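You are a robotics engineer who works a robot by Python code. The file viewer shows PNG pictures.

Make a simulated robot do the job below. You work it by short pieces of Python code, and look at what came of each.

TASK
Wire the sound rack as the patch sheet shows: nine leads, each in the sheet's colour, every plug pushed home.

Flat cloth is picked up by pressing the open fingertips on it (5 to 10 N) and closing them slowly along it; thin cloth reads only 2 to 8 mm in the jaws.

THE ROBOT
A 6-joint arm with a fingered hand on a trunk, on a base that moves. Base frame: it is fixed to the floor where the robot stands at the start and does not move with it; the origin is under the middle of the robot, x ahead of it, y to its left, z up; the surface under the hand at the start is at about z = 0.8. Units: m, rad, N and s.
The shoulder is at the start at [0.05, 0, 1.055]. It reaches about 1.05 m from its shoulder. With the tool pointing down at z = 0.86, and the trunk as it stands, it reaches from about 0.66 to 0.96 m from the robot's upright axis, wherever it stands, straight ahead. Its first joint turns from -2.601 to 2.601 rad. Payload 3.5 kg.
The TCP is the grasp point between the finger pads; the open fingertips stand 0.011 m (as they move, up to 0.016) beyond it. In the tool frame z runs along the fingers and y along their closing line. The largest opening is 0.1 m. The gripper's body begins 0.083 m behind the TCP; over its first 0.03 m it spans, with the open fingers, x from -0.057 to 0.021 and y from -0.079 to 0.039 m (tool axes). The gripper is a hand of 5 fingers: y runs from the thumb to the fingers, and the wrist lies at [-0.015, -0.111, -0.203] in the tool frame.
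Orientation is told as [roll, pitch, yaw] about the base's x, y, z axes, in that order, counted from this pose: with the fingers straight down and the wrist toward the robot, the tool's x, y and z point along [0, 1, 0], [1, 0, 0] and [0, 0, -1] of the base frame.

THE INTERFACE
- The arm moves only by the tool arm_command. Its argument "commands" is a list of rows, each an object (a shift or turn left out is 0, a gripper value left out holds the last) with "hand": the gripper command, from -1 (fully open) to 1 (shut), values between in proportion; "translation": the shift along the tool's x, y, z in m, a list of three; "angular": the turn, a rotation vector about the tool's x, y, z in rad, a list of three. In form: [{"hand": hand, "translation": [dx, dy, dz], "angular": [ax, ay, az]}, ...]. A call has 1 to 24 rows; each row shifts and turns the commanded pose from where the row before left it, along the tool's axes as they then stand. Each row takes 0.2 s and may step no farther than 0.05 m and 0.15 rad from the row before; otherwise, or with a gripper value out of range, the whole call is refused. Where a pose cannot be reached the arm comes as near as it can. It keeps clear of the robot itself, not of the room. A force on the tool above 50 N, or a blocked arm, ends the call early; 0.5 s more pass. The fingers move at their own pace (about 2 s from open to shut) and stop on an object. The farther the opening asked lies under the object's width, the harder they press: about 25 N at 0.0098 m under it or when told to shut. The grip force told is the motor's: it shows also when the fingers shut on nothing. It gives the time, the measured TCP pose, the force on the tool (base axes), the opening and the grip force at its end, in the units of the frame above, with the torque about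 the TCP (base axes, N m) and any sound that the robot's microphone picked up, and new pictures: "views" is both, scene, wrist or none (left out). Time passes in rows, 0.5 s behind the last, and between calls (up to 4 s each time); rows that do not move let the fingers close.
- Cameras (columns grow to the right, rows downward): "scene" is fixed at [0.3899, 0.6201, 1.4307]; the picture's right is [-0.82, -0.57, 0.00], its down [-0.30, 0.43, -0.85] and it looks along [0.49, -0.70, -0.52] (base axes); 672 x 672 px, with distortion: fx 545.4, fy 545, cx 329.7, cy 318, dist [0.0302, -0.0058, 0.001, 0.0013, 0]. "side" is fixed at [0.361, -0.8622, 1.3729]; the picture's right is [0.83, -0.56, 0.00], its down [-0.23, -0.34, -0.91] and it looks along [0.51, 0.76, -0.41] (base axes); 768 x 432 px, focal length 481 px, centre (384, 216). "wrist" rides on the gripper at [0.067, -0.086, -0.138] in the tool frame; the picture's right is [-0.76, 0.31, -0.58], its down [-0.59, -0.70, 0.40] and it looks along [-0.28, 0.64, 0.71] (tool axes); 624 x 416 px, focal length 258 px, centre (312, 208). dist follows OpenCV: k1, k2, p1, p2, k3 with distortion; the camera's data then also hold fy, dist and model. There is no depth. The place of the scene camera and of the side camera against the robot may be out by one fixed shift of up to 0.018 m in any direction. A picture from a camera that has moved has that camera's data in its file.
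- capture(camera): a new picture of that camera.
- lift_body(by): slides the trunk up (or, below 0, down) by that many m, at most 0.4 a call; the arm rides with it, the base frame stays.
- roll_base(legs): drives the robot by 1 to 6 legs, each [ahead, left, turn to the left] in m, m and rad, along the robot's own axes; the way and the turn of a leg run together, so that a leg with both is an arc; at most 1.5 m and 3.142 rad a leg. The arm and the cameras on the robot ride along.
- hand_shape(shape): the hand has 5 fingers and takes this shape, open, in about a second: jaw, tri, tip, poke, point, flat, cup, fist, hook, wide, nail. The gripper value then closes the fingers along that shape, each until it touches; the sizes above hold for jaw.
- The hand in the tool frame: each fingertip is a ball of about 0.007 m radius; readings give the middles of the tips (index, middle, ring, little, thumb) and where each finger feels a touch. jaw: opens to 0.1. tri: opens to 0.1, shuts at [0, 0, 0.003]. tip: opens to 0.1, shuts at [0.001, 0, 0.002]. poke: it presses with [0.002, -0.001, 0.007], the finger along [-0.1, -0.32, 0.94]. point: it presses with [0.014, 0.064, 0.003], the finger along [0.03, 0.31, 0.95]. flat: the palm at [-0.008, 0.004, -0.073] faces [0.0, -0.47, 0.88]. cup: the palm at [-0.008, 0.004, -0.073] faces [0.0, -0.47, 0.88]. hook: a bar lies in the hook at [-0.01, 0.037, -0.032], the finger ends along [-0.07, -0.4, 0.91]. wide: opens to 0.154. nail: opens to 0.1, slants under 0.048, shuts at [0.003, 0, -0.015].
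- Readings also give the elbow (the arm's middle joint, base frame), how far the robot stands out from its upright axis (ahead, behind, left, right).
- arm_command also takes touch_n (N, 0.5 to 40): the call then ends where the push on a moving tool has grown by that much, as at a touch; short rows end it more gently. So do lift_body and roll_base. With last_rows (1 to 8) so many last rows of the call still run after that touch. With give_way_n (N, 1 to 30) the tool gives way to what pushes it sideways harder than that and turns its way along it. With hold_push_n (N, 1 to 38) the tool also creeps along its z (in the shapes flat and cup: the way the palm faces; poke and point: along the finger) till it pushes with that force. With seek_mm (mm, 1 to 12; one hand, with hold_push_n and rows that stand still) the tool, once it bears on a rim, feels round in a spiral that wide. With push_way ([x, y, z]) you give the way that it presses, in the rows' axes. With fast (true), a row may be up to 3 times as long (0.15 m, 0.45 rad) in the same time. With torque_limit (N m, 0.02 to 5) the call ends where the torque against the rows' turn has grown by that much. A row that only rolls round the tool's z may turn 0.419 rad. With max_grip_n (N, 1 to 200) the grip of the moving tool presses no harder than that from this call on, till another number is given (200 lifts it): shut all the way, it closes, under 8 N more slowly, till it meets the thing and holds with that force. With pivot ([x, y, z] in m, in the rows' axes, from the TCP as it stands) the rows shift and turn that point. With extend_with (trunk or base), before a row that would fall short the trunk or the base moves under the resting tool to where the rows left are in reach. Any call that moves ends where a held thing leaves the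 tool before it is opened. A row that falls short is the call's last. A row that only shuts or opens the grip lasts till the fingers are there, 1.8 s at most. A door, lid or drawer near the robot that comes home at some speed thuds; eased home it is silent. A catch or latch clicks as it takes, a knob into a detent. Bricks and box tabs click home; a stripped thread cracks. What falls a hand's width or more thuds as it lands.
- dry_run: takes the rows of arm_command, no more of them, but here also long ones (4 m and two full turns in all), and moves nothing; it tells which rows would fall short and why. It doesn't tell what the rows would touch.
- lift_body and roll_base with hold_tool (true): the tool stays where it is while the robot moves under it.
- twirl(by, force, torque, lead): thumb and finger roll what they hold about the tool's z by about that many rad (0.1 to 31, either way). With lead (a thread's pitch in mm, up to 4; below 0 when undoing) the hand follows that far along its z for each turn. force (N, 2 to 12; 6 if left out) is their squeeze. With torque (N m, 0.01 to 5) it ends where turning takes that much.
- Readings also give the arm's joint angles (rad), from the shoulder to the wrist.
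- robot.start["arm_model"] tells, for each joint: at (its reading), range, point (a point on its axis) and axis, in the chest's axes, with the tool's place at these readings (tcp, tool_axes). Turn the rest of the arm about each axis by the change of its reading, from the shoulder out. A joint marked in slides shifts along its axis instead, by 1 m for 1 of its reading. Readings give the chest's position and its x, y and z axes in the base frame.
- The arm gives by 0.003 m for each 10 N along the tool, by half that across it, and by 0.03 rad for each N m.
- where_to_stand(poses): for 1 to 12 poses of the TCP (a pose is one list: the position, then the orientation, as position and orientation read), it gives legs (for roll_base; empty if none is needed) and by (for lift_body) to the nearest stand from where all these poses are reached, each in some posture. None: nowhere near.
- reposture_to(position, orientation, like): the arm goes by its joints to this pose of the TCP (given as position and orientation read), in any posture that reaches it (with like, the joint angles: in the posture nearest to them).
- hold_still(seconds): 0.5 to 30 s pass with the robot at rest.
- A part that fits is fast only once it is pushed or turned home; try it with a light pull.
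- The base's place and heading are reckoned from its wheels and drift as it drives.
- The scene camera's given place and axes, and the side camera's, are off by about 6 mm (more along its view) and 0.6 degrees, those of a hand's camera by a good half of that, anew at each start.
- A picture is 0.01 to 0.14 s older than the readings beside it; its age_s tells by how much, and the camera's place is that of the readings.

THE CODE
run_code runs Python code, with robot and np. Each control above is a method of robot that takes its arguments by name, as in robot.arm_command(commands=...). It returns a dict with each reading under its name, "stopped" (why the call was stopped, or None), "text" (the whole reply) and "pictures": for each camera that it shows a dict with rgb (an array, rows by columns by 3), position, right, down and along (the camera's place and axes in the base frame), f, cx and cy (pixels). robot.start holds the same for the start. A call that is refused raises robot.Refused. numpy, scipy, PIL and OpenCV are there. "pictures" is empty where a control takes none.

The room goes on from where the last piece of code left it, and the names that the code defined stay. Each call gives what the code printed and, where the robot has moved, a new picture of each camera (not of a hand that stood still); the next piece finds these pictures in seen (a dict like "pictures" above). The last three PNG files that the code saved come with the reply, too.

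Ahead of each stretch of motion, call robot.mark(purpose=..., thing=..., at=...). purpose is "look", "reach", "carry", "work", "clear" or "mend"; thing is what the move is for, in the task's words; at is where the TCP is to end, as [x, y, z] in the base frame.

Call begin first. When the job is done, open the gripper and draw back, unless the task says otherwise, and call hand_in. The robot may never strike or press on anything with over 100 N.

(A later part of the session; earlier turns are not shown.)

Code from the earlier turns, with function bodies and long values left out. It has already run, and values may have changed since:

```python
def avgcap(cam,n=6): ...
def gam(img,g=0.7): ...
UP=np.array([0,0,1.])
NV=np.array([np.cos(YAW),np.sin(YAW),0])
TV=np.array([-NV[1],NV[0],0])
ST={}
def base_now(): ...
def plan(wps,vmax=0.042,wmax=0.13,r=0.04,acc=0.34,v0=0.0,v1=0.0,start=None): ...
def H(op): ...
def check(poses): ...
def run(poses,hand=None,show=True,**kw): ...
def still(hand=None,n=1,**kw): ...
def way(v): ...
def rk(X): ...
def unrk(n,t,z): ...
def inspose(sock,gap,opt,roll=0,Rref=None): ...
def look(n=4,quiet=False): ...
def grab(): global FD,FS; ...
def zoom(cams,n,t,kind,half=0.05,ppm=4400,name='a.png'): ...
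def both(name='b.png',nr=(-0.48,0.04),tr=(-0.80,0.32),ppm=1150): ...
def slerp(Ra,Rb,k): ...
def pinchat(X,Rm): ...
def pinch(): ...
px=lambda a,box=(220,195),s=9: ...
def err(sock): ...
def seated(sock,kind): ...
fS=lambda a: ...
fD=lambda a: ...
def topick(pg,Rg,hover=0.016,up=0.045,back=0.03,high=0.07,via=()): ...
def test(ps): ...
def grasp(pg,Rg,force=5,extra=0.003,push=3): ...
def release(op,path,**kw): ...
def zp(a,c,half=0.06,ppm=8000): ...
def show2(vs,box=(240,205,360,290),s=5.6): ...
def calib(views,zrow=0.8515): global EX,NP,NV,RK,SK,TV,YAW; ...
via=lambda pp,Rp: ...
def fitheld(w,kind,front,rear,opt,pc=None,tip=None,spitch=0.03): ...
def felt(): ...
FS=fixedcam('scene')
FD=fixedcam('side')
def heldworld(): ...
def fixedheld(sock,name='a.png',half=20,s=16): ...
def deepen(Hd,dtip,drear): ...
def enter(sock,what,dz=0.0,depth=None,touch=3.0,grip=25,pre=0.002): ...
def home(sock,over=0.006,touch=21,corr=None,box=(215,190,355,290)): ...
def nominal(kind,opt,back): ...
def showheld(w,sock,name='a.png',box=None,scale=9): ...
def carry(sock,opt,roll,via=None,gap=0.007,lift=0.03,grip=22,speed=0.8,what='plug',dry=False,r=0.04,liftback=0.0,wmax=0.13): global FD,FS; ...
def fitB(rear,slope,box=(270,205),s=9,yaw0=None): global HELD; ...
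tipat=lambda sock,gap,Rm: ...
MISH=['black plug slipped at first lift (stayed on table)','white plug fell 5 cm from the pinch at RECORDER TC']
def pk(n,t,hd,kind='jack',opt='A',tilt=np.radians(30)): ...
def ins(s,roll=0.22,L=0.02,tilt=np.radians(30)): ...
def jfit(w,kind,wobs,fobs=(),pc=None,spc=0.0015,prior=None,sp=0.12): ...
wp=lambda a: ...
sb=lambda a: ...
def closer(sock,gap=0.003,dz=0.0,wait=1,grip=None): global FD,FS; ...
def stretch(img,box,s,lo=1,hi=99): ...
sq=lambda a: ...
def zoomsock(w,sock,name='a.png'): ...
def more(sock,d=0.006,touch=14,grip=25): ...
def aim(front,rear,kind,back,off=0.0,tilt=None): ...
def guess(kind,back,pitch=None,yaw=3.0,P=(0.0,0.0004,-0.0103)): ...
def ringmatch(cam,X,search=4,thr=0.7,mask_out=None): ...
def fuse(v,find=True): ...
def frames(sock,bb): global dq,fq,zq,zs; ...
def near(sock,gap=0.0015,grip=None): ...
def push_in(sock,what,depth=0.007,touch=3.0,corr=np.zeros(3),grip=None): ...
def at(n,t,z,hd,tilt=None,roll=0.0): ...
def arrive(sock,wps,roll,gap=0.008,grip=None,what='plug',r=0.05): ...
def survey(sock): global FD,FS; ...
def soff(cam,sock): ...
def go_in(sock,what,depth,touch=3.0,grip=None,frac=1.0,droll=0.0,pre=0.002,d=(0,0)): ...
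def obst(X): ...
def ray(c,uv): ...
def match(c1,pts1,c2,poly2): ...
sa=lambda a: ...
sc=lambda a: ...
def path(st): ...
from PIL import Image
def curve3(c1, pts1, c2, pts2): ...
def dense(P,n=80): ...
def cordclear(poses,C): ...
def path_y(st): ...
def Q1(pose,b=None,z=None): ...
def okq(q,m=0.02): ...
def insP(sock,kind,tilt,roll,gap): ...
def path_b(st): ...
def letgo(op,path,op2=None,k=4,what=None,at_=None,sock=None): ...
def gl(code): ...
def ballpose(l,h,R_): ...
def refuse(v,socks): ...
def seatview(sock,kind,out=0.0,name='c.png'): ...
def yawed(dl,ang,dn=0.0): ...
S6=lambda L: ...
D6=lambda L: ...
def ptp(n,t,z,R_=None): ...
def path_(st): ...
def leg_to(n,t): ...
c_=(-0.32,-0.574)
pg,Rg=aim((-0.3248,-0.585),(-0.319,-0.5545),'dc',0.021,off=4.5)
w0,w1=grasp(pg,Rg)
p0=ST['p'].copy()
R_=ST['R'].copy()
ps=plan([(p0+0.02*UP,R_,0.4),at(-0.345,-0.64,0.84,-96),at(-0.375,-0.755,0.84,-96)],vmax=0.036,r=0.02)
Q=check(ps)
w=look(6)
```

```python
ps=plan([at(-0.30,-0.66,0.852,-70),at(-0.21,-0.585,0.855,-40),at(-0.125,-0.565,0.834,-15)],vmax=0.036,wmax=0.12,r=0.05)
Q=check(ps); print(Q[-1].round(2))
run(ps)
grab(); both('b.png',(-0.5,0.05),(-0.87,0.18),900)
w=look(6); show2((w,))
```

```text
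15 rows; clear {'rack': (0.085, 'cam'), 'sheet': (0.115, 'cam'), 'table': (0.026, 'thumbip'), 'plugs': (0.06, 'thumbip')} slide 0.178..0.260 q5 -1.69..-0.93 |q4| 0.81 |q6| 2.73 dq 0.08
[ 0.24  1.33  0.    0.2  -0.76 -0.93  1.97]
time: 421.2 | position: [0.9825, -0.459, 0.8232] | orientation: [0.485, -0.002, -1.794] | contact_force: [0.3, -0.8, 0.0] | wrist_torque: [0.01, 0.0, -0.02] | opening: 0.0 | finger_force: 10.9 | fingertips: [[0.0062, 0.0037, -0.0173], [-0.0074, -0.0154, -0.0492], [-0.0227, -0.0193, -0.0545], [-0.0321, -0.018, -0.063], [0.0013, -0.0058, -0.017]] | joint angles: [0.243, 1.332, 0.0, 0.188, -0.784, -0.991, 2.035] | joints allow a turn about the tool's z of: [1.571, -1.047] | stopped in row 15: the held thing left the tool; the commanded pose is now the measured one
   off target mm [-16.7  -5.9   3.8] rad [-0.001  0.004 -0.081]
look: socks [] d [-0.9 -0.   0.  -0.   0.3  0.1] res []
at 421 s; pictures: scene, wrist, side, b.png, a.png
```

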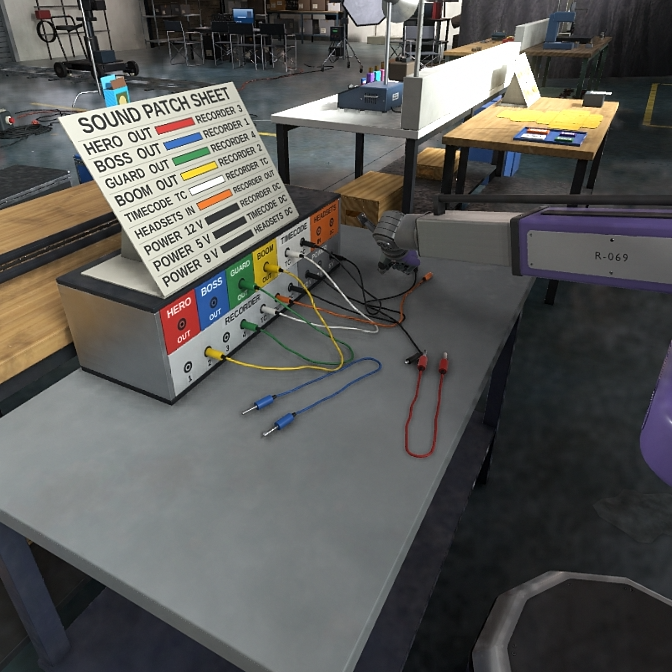

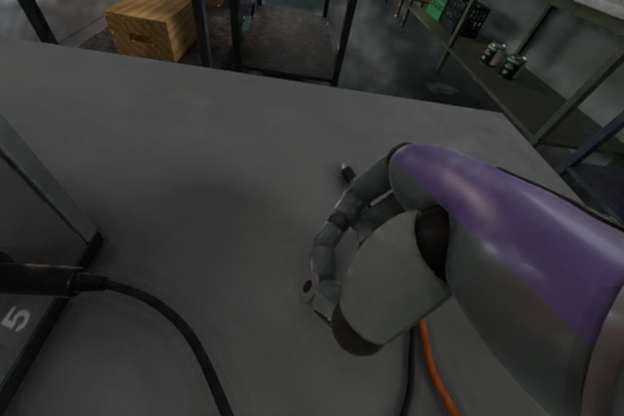

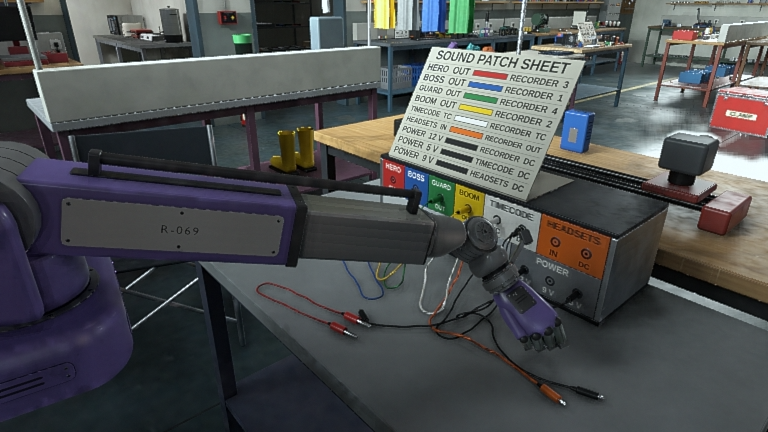

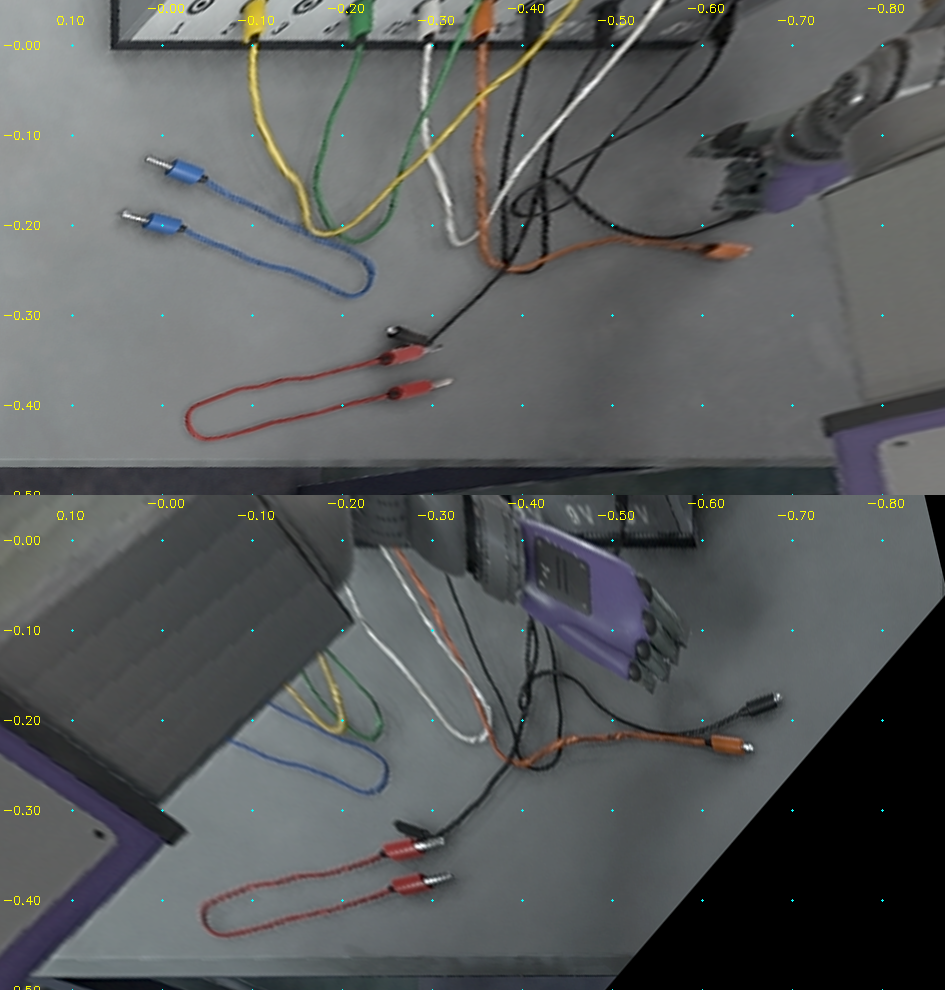

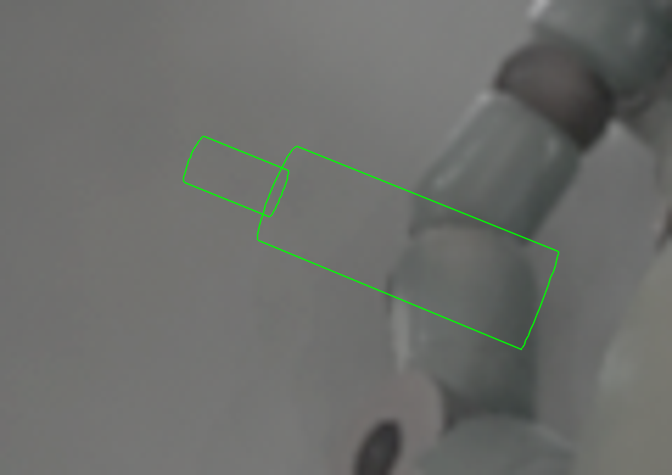

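```python
MISH.append('same black plug sprang out of the pinch again ~3 cm above the table')
FS['rgb']=avgcap('scene',16)['rgb']; FD['rgb']=avgcap('side',16)['rgb']
w=look(8)
zoom([FD,w['cam']|{'rgb':gam(w['rgb'])}],-0.19,-0.66,'dc',0.06,6000,'a.png')
zoom([FS,FD],-0.32,-0.29,'dc',0.06,6000,'b.png')
Image.fromarray(gam(FD['rgb'],0.7)).crop((330,270,620,420)).resize((1450,750),Image.BICUBIC).save('c.png')
base,zc=base_now(); print(Q1(at(-0.184,-0.66,0.809,-68)),rk(pinch()))
```

```text
look: socks [] d [-0.4 -0.   0.  -0.   0.1  0. ] res []
[ 0.31  1.33  0.    0.31 -0.77 -1.53  2.59] [-0.1434 -0.5684  0.8378]
at 421 s; pictures: a.png, b.png, c.png
```

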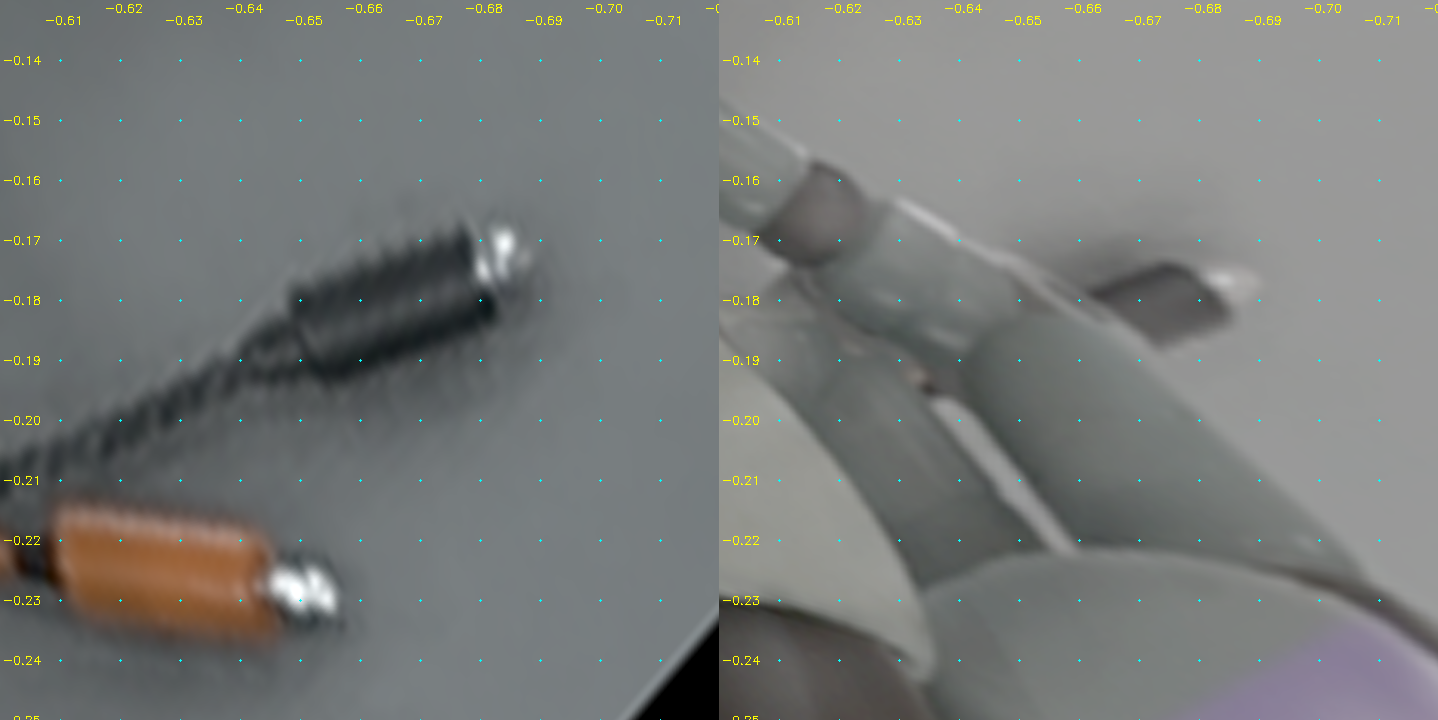

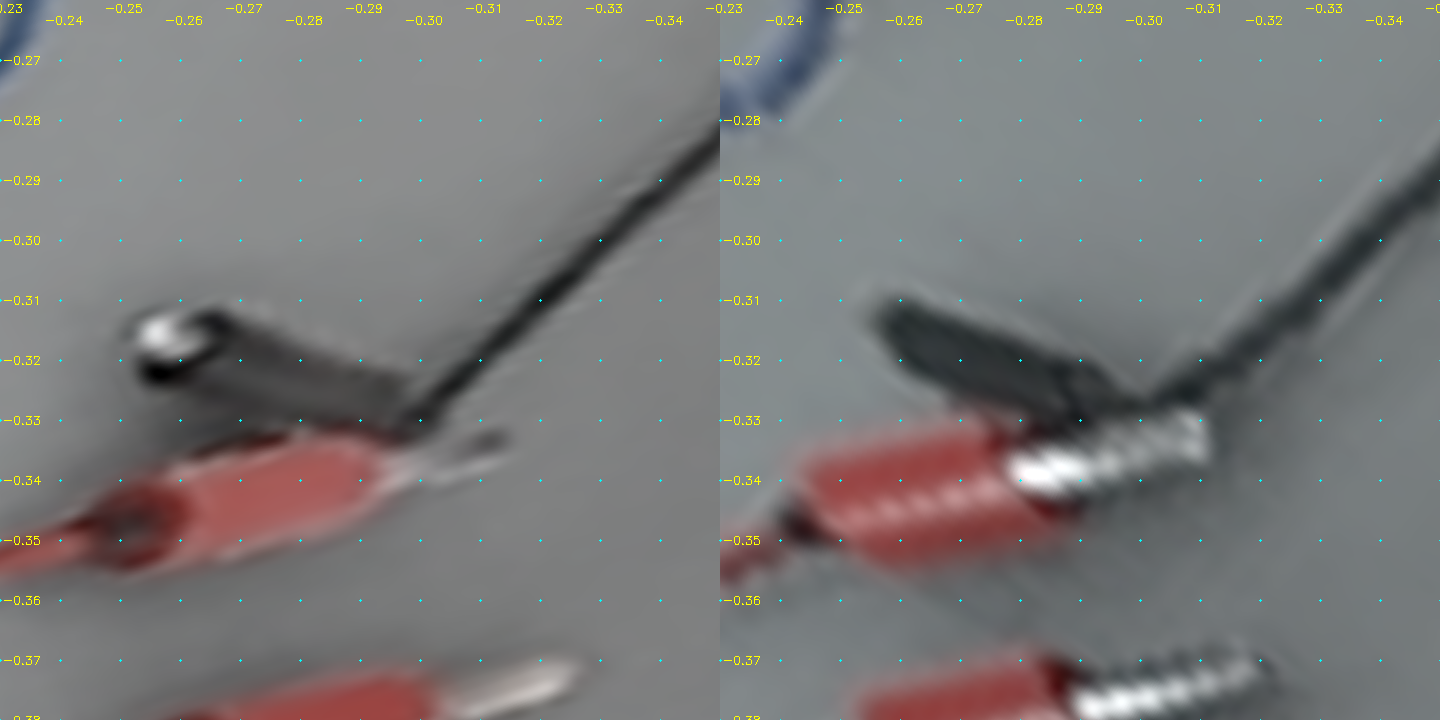

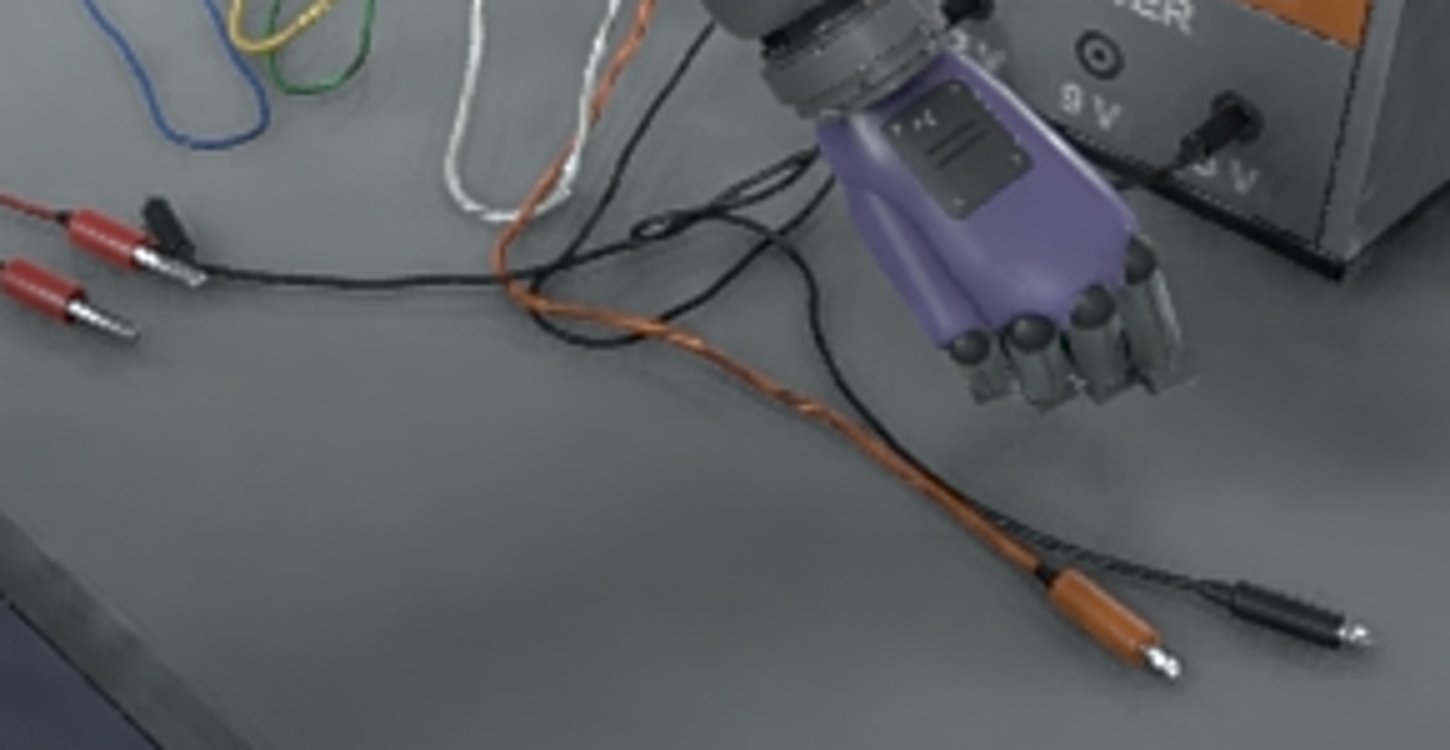

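```python
FS['rgb']=avgcap('scene',32)['rgb']; FD['rgb']=avgcap('side',32)['rgb']
Image.fromarray(gam(FS['rgb'],0.75)).crop((340,270,450,380)).resize((1100,1100),Image.LANCZOS).save('a.png')
Image.fromarray(gam(FD['rgb'],0.7)).crop((405,285,505,350)).resize((1400,910),Image.LANCZOS).save('b.png')
```

```text
at 421 s; pictures: a.png, b.png
```

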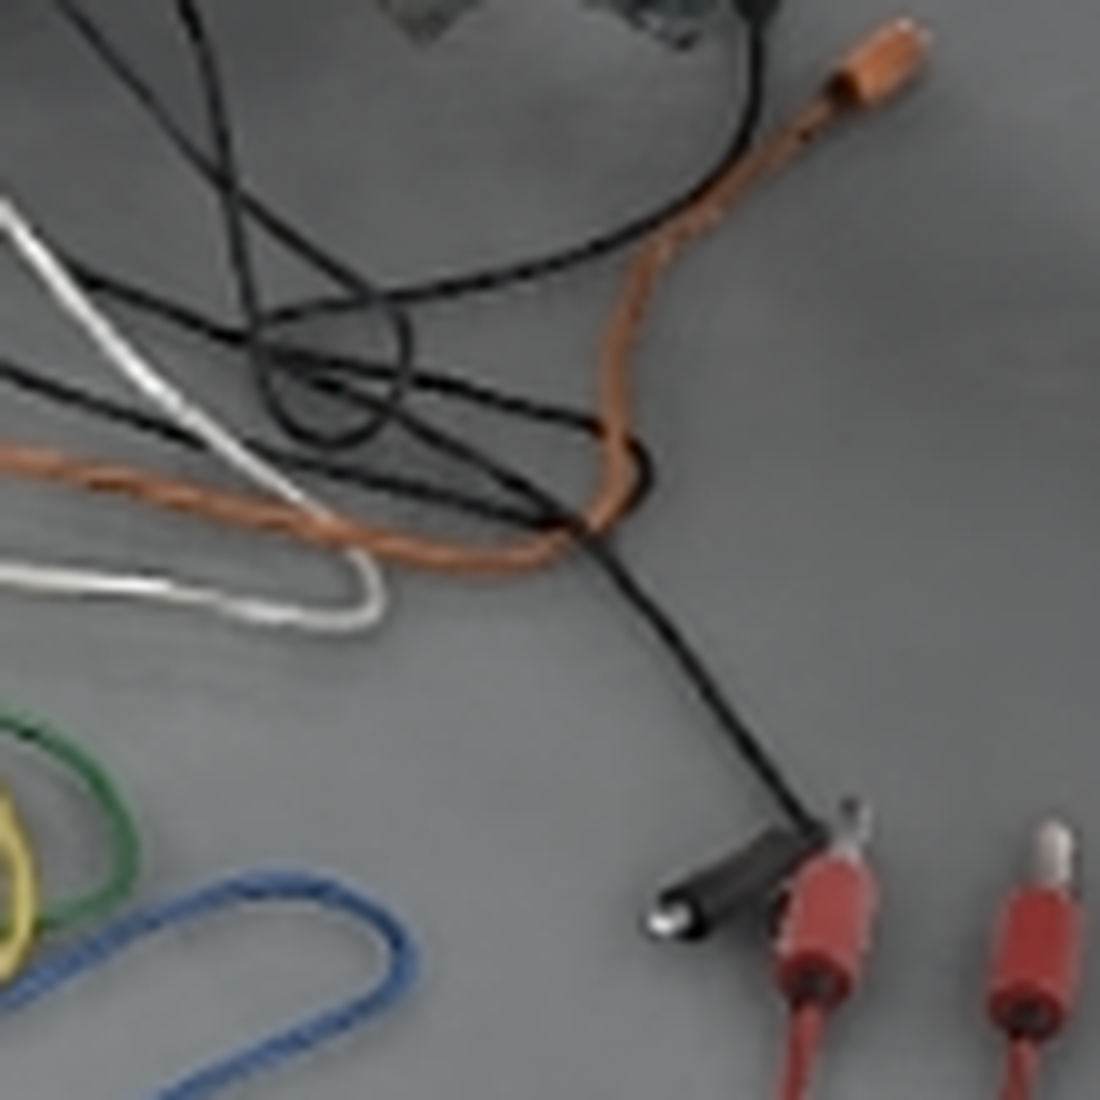

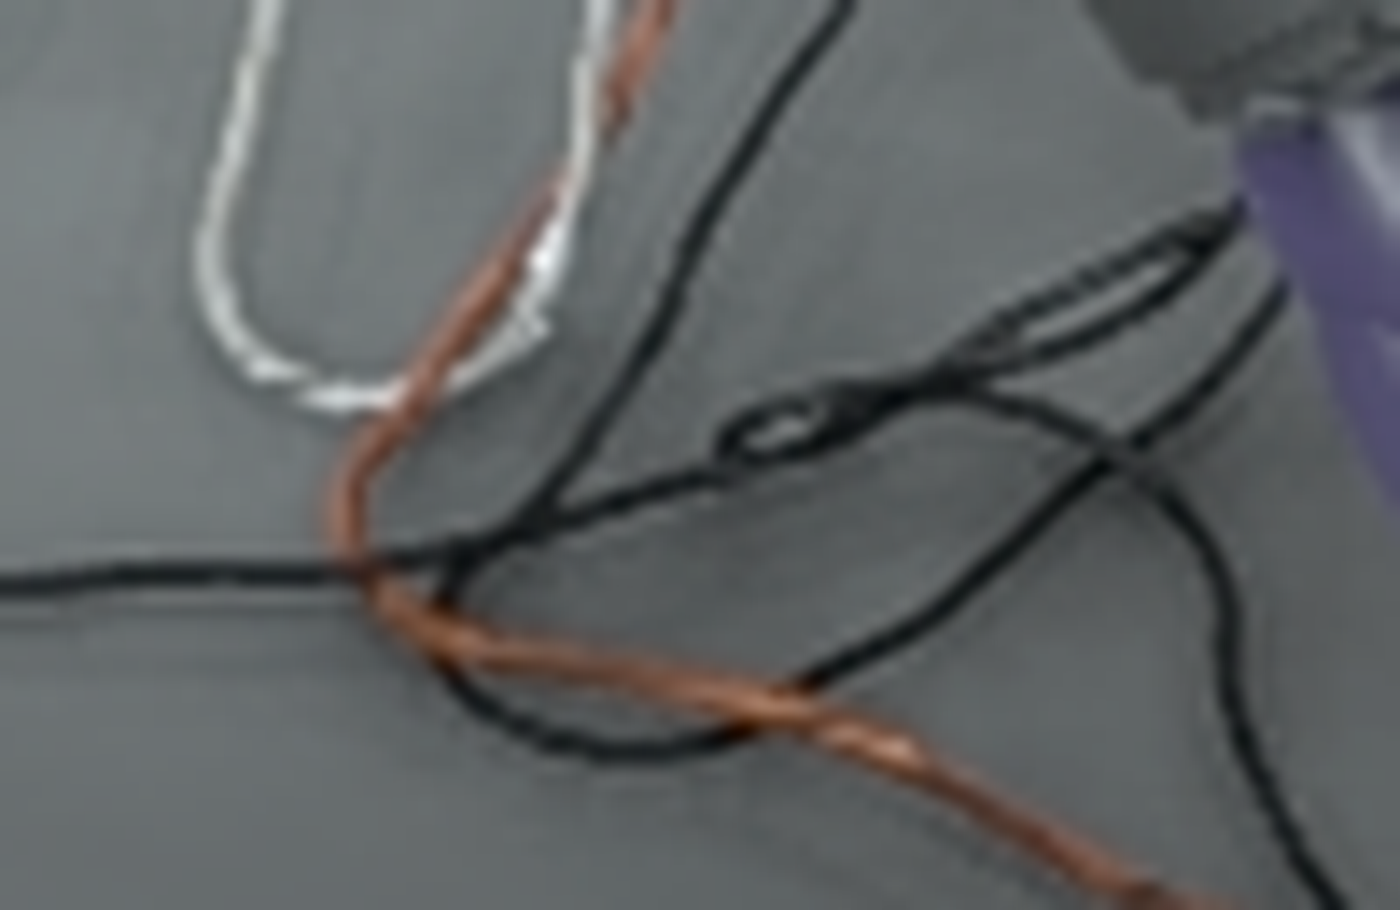

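```python
pg,Rg=aim((-0.178,-0.680),(-0.188,-0.651),'dc',0.021)
print(Q1((pg,Rg)))
ps=plan([(pg+0.032*UP+0.02*TV,Rg),(pg+0.016*UP,Rg)],r=0.015); check(ps+[(pg,Rg)])
robot.mark(purpose="mend",thing="third black lead's first plug",at=[float(x) for x in pg])
run(ps+[ps[-1]],H(0.023))
w=look(8); c_=(-0.19,-0.66)
zoom([w['cam']|{'rgb':gam(w['rgb'])}],*c_,'dc',0.06,8000,'a.png')
```

```text
[ 0.32  1.33  0.    0.31 -0.76 -1.56  2.63]
11 rows; clear {'rack': (0.054, 'wrist'), 'sheet': (0.097, 'wrist'), 'table': (0.001, 'thumbip'), 'plugs': (0.064, 'wrist')} slide 0.192..0.313 q5 -1.59..-1.02 |q4| 0.81 |q6| 2.63 dq 0.09
time: 423.8 | position: [0.9499, -0.5596, 0.8104] | orientation: [0.489, 0.001, -2.693] | contact_force: [0.5, -0.6, -1.1] | wrist_torque: [-0.04, 0.01, -0.02] | opening: 0.0228 | finger_force: 0.0 | fingertips: [[0.003, 0.0187, -0.0146], [-0.0076, -0.0121, -0.0314], [-0.024, -0.0168, -0.0411], [-0.0326, -0.0162, -0.0491], [0.003, -0.0186, -0.0153]] | joint angles: [0.318, 1.353, 0.0, 0.311, -0.761, -1.578, 2.616] | joints allow a turn about the tool's z of: [0.524, -2.094]
   off target mm [ 1.6 -1.8  0.5] rad [ 0.    -0.001 -0.004]
look: socks [] d [-0.1  0.4  0.  -0.8  1.  -0.4] res []
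at 424 s; pictures: scene, wrist, side, a.png
```

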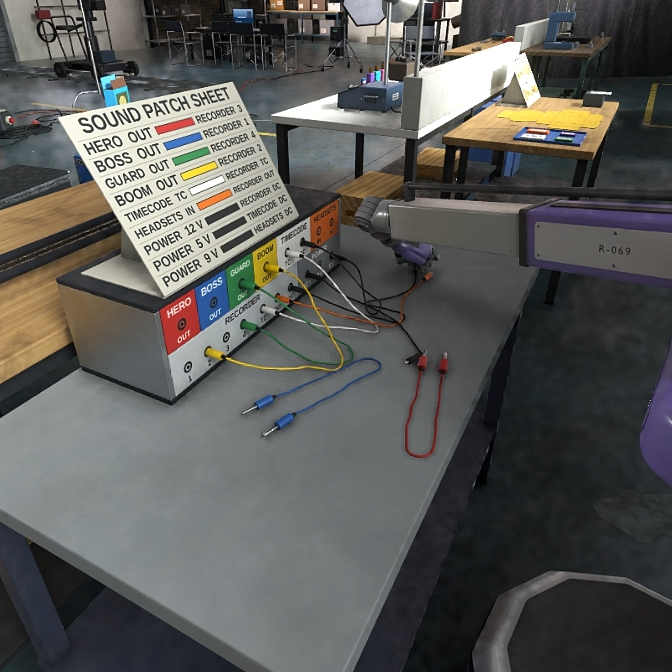

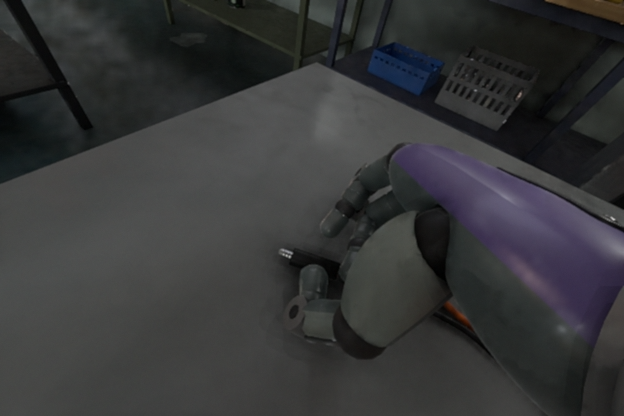

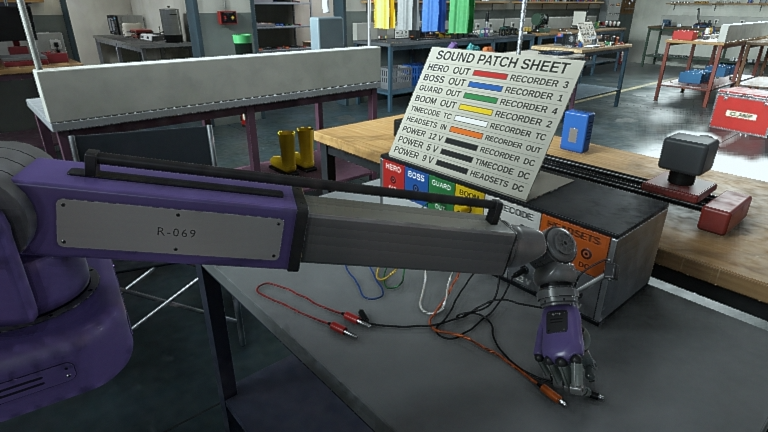

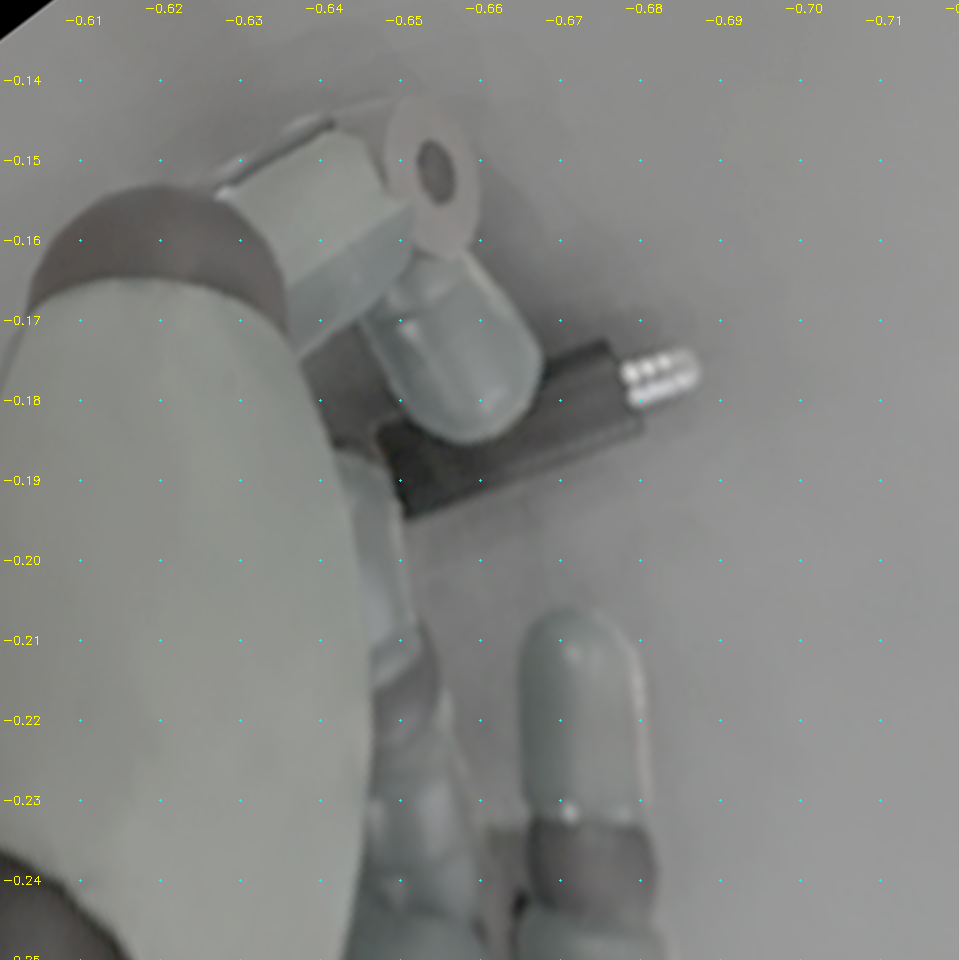

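```python
pg,Rg=aim((-0.1783,-0.678),(-0.1892,-0.649),'dc',0.021,off=-5.5,tilt=np.radians(27))
lf=np.cos(np.radians(20.6))*NV+np.sin(np.radians(20.6))*TV
pg=pg+0.003*lf
OR=np.array([unrk(-0.2245+(-0.229+0.2245)*s,-0.611+(-0.644+0.611)*s,0.807) for s in np.linspace(0,1,12)])
print(cordclear([(pg,Rg)],OR),Q1((pg,Rg)))
w0,w1=grasp(pg,Rg); HELD=guess('dc',0.021,pitch=27,yaw=-1,P=(0.001,0.0002,-0.013)); show2((w0,w1)); print(felt())
```

```text
(np.float64(0.0037), 'ringp', 0) [ 0.31  1.34  0.    0.32 -0.73 -1.62  2.66]
down: [0.948, -0.5563, 0.7948] [-0.9, 0.0, 0.9] [[-0.0023, 0.0167, -0.0072], None, None, None, None] stopped in row 6: the force on
pinch [-0.1839 -0.6569  0.8094]
time: 427.7 | position: [0.9488, -0.5556, 0.7948] | orientation: [0.472, 0.003, -2.757] | contact_force: [0.4, 0.1, 3.0] | mean force: [0.93, 0.12, 3.15] | wrist_torque: [0.04, -0.01, 0.03] | opening: 0.0059 | finger_force: 4.5 | fingertips: [[0.0035, 0.0105, -0.0156], [-0.008, -0.0159, -0.0455], [-0.0227, -0.0206, -0.0527], [-0.032, -0.0163, -0.0609], [0.0028, -0.0119, -0.0147]] | touch: [[0.0025, 0.0043, -0.0133], -, -, -, [0.0043, -0.0071, -0.0121]] | joint angles: [0.318, 1.339, 0.0, 0.323, -0.73, -1.616, 2.662] | joints allow a turn about the tool's z of: [0.175, -2.094]
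pinch [-0.1834 -0.6564  0.8091]
[ 0.0034 -0.0014 -0.0127]
at 428 s; pictures: scene, wrist, side, a.png
```

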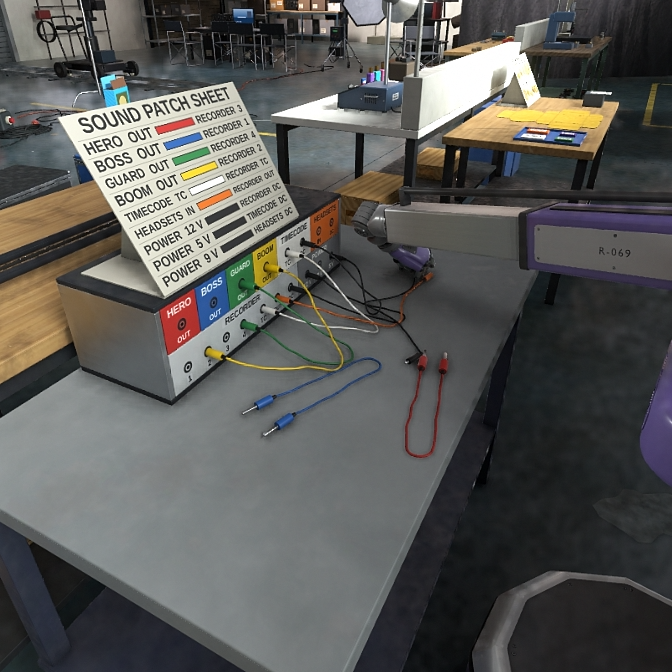

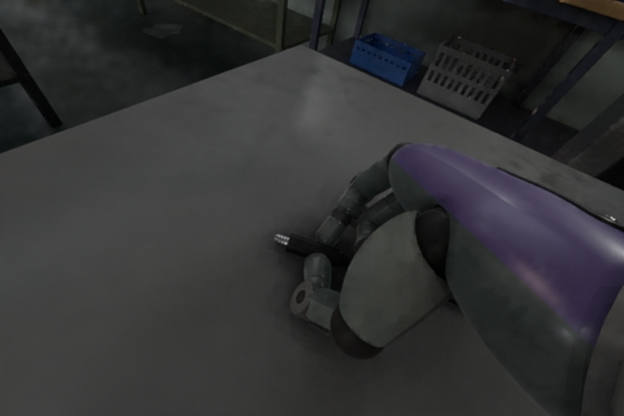

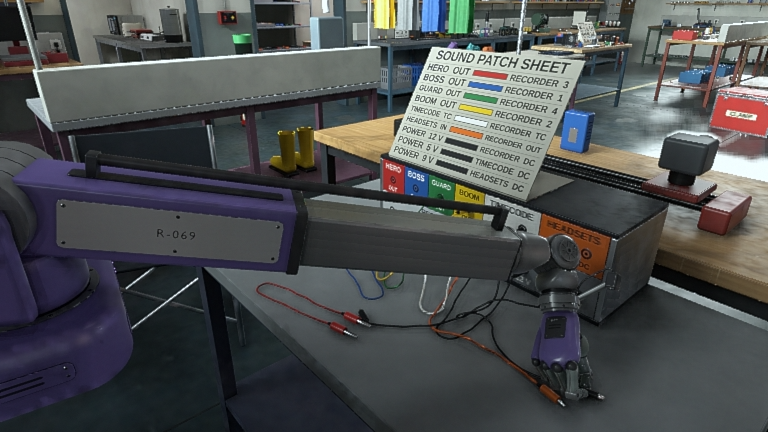

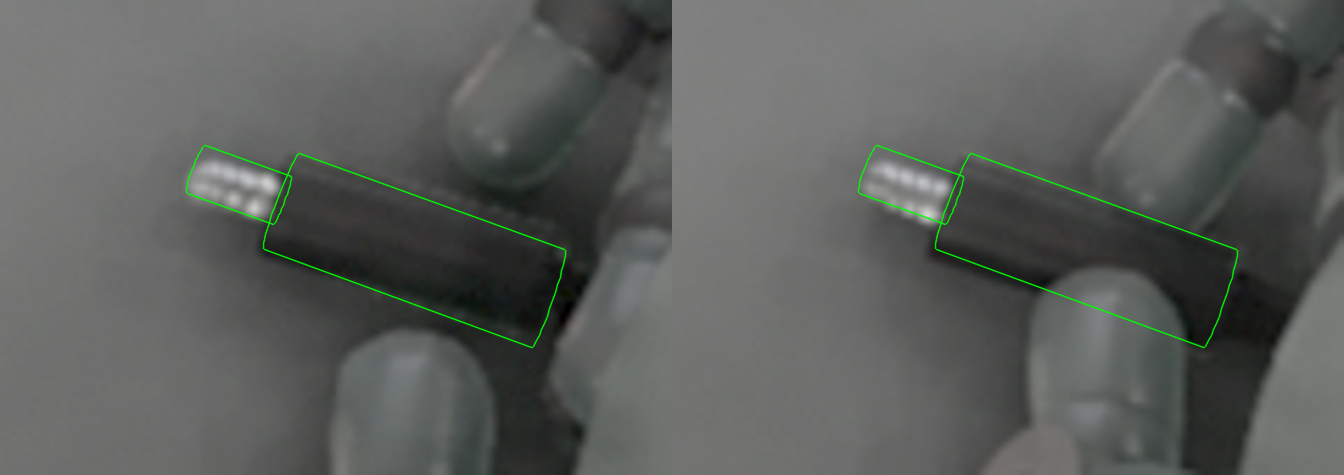

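```python
r=still(1.0,3,max_grip_n=12,hold_push_n=5,push_way=way(-UP))
w2=look(3,True); print(rk(pinch()),felt()); show2((w1,w2))
```

```text
time: 428.5 | position: [0.9487, -0.5555, 0.7948] | orientation: [0.472, 0.005, -2.757] | contact_force: [1.1, 0.7, 5.5] | mean force: [0.81, 0.63, 4.42] | wrist_torque: [-0.02, -0.01, 0.04] | opening: 0.0047 | finger_force: 12.1 | fingertips: [[0.0043, 0.0085, -0.0156], [-0.0081, -0.0164, -0.049], [-0.0225, -0.0193, -0.055], [-0.0329, -0.0166, -0.0616], [0.0028, -0.0119, -0.0147]] | touch: [[0.0038, 0.0048, -0.0136], -, -, -, [0.004, -0.0072, -0.0105]] | joint angles: [0.318, 1.339, 0.0, 0.323, -0.73, -1.614, 2.662] | joints allow a turn about the tool's z of: [0.175, -2.094]
[-0.1835 -0.6563  0.8091] [ 0.0039 -0.0012 -0.012 ]
at 429 s; pictures: scene, wrist, side, a.png
```

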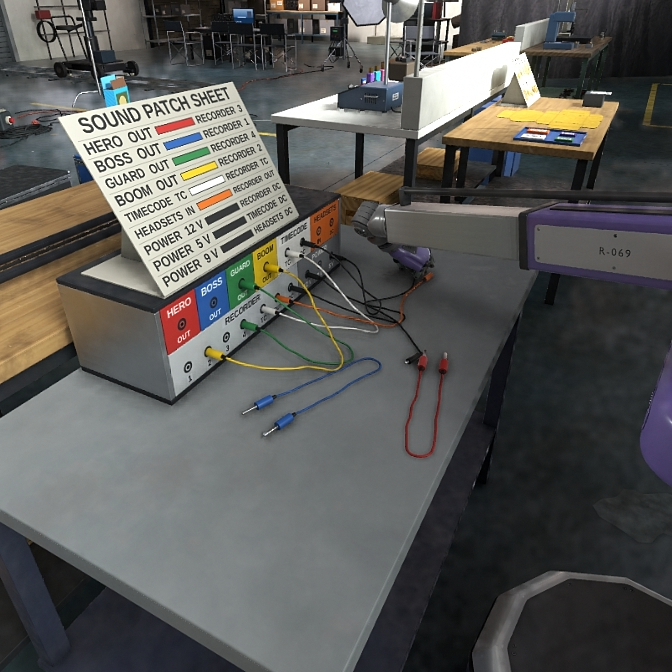

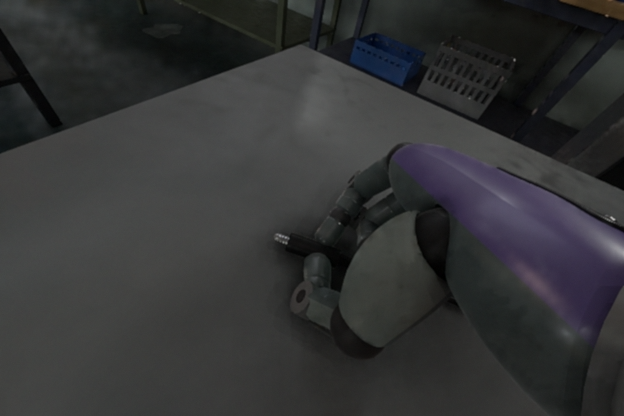

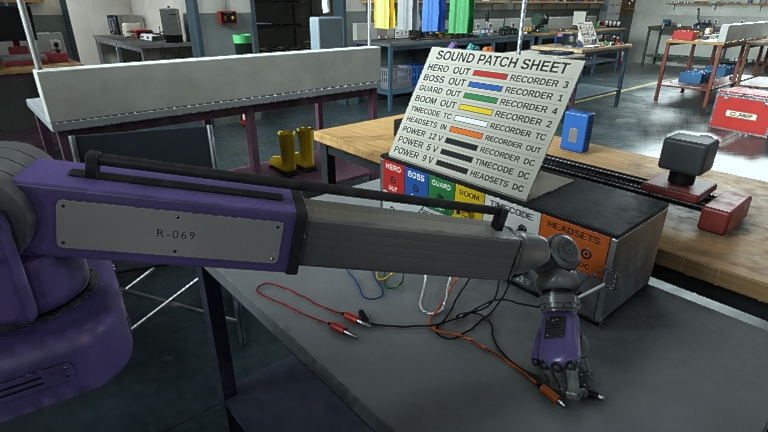

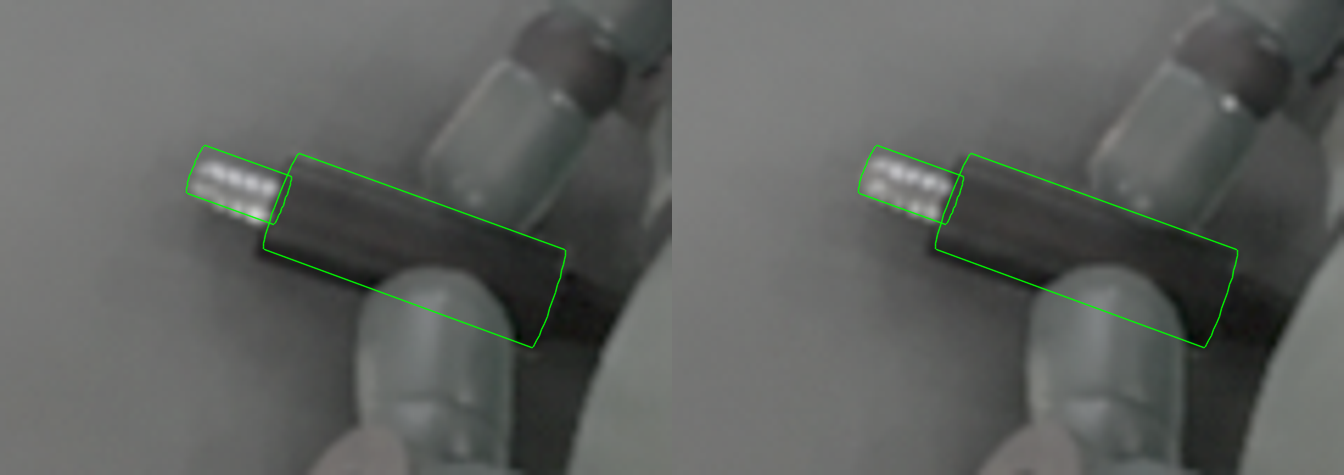

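```python
p0=ST['p'].copy(); R_=ST['R'].copy()
ps=plan([(p0+0.014*UP+0.004*NV,R_,0.35),at(-0.145,-0.625,0.825,-52,27),at(-0.118,-0.565,0.825,-12,27)],vmax=0.034,wmax=0.12,r=0.02)
Q=check(ps); print(cordclear(ps,OR))
robot.mark(purpose="carry",thing="third black lead's first plug",at=[float(x) for x in inspose('P9',0.008,'A',0.26)[0]])
run(ps)
grab(); both('b.png',(-0.5,0.05),(-0.87,0.18),900)
w=look(6); show2((w2,w))
```

```text
13 rows; clear {'rack': (0.038, 'wrist'), 'sheet': (0.089, 'wrist'), 'table': (0.009, 'thumbip'), 'plugs': (0.049, 'wrist')} slide 0.203..0.323 q5 -1.63..-0.90 |q4| 0.81 |q6| 2.66 dq 0.09
(np.float64(0.011), 'ringp', 0)
time: 431.5 | position: [1.0045, -0.4543, 0.8086] | orientation: [0.468, -0.006, -1.663] | contact_force: [0.7, 0.0, -0.3] | wrist_torque: [0.03, 0.01, 0.01] | opening: 0.0032 | finger_force: 12.0 | fingertips: [[0.0056, 0.0082, -0.0161], [-0.0081, -0.0164, -0.049], [-0.0225, -0.0193, -0.055], [-0.0329, -0.0166, -0.0616], [0.0019, -0.0125, -0.0138]] | touch: [[0.004, 0.0048, -0.0135], -, -, -, [0.0034, -0.0066, -0.011]] | joint angles: [0.248, 1.318, 0.0, 0.202, -0.752, -0.901, 1.916] | joints allow a turn about the tool's z of: [1.745, -0.873]
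   off target mm [-1.5 -2.3 -1.8] rad [-0.006  0.004 -0.003]
look: socks [] d [ 0.   0.6 -0.2  1.   0.6  0.9] res []
at 431 s; pictures: scene, wrist, side, b.png, a.png
```

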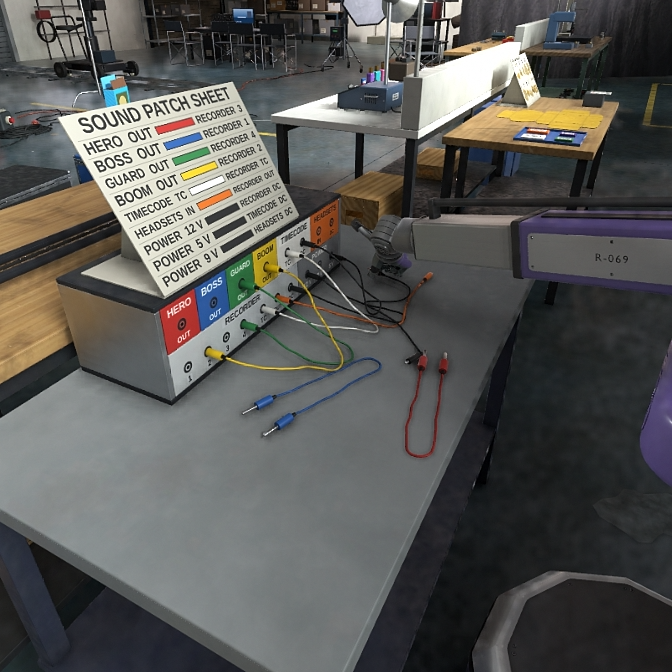

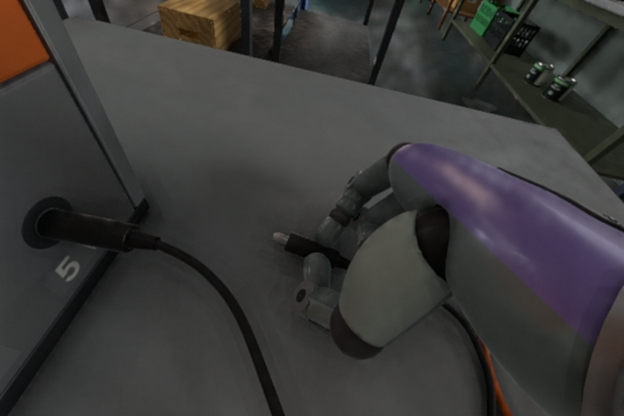

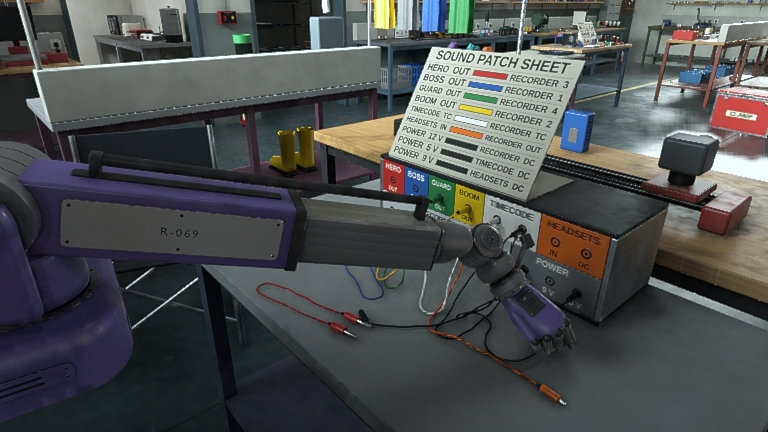

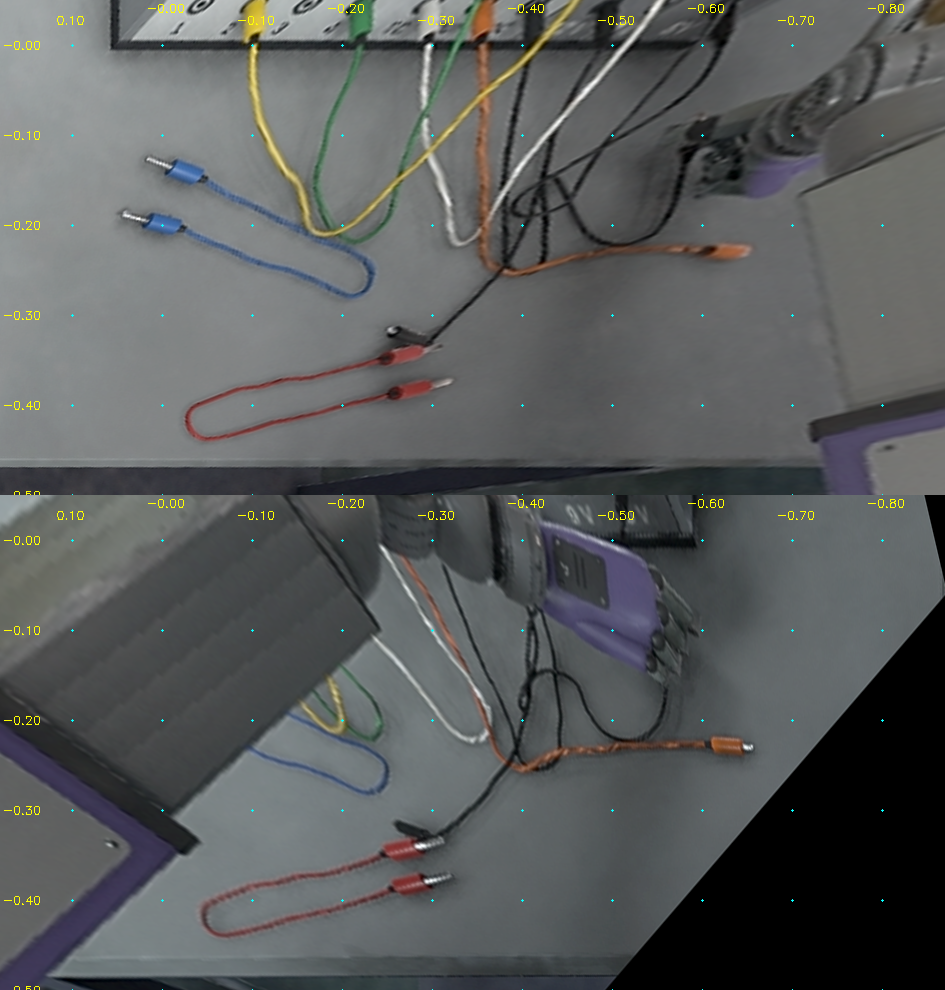

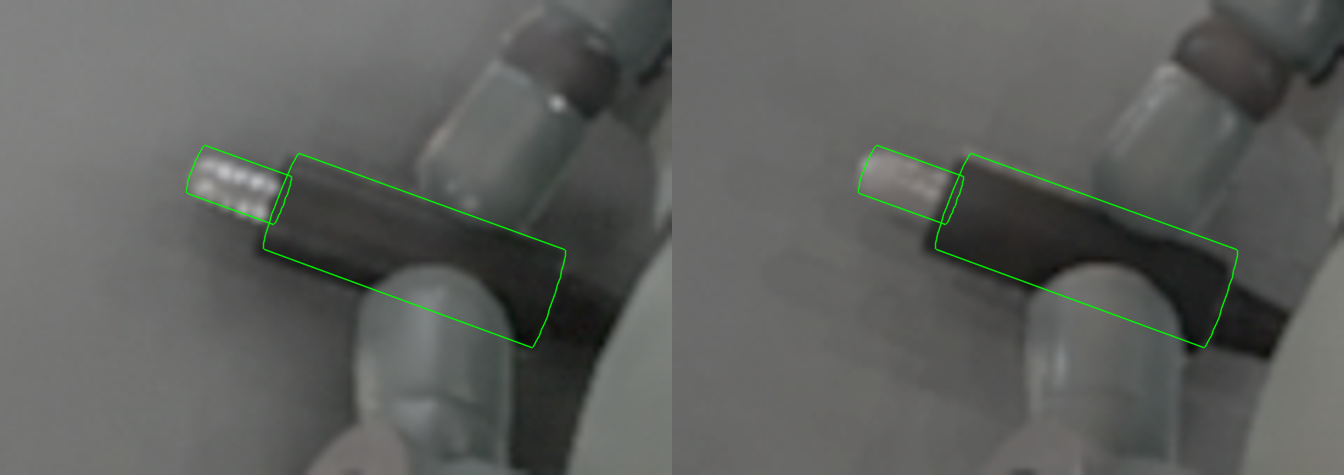

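```python
FS['rgb']=avgcap('scene',16)['rgb']
Image.fromarray(gam(FS['rgb'],0.7)).crop((290,230,420,330)).resize((1300,1000),Image.LANCZOS).save('a.png')
Image.fromarray(gam(w['rgb'])).resize((1248,832),Image.BICUBIC).save('b.png')
```

```text
at 431 s; pictures: a.png, b.png
```

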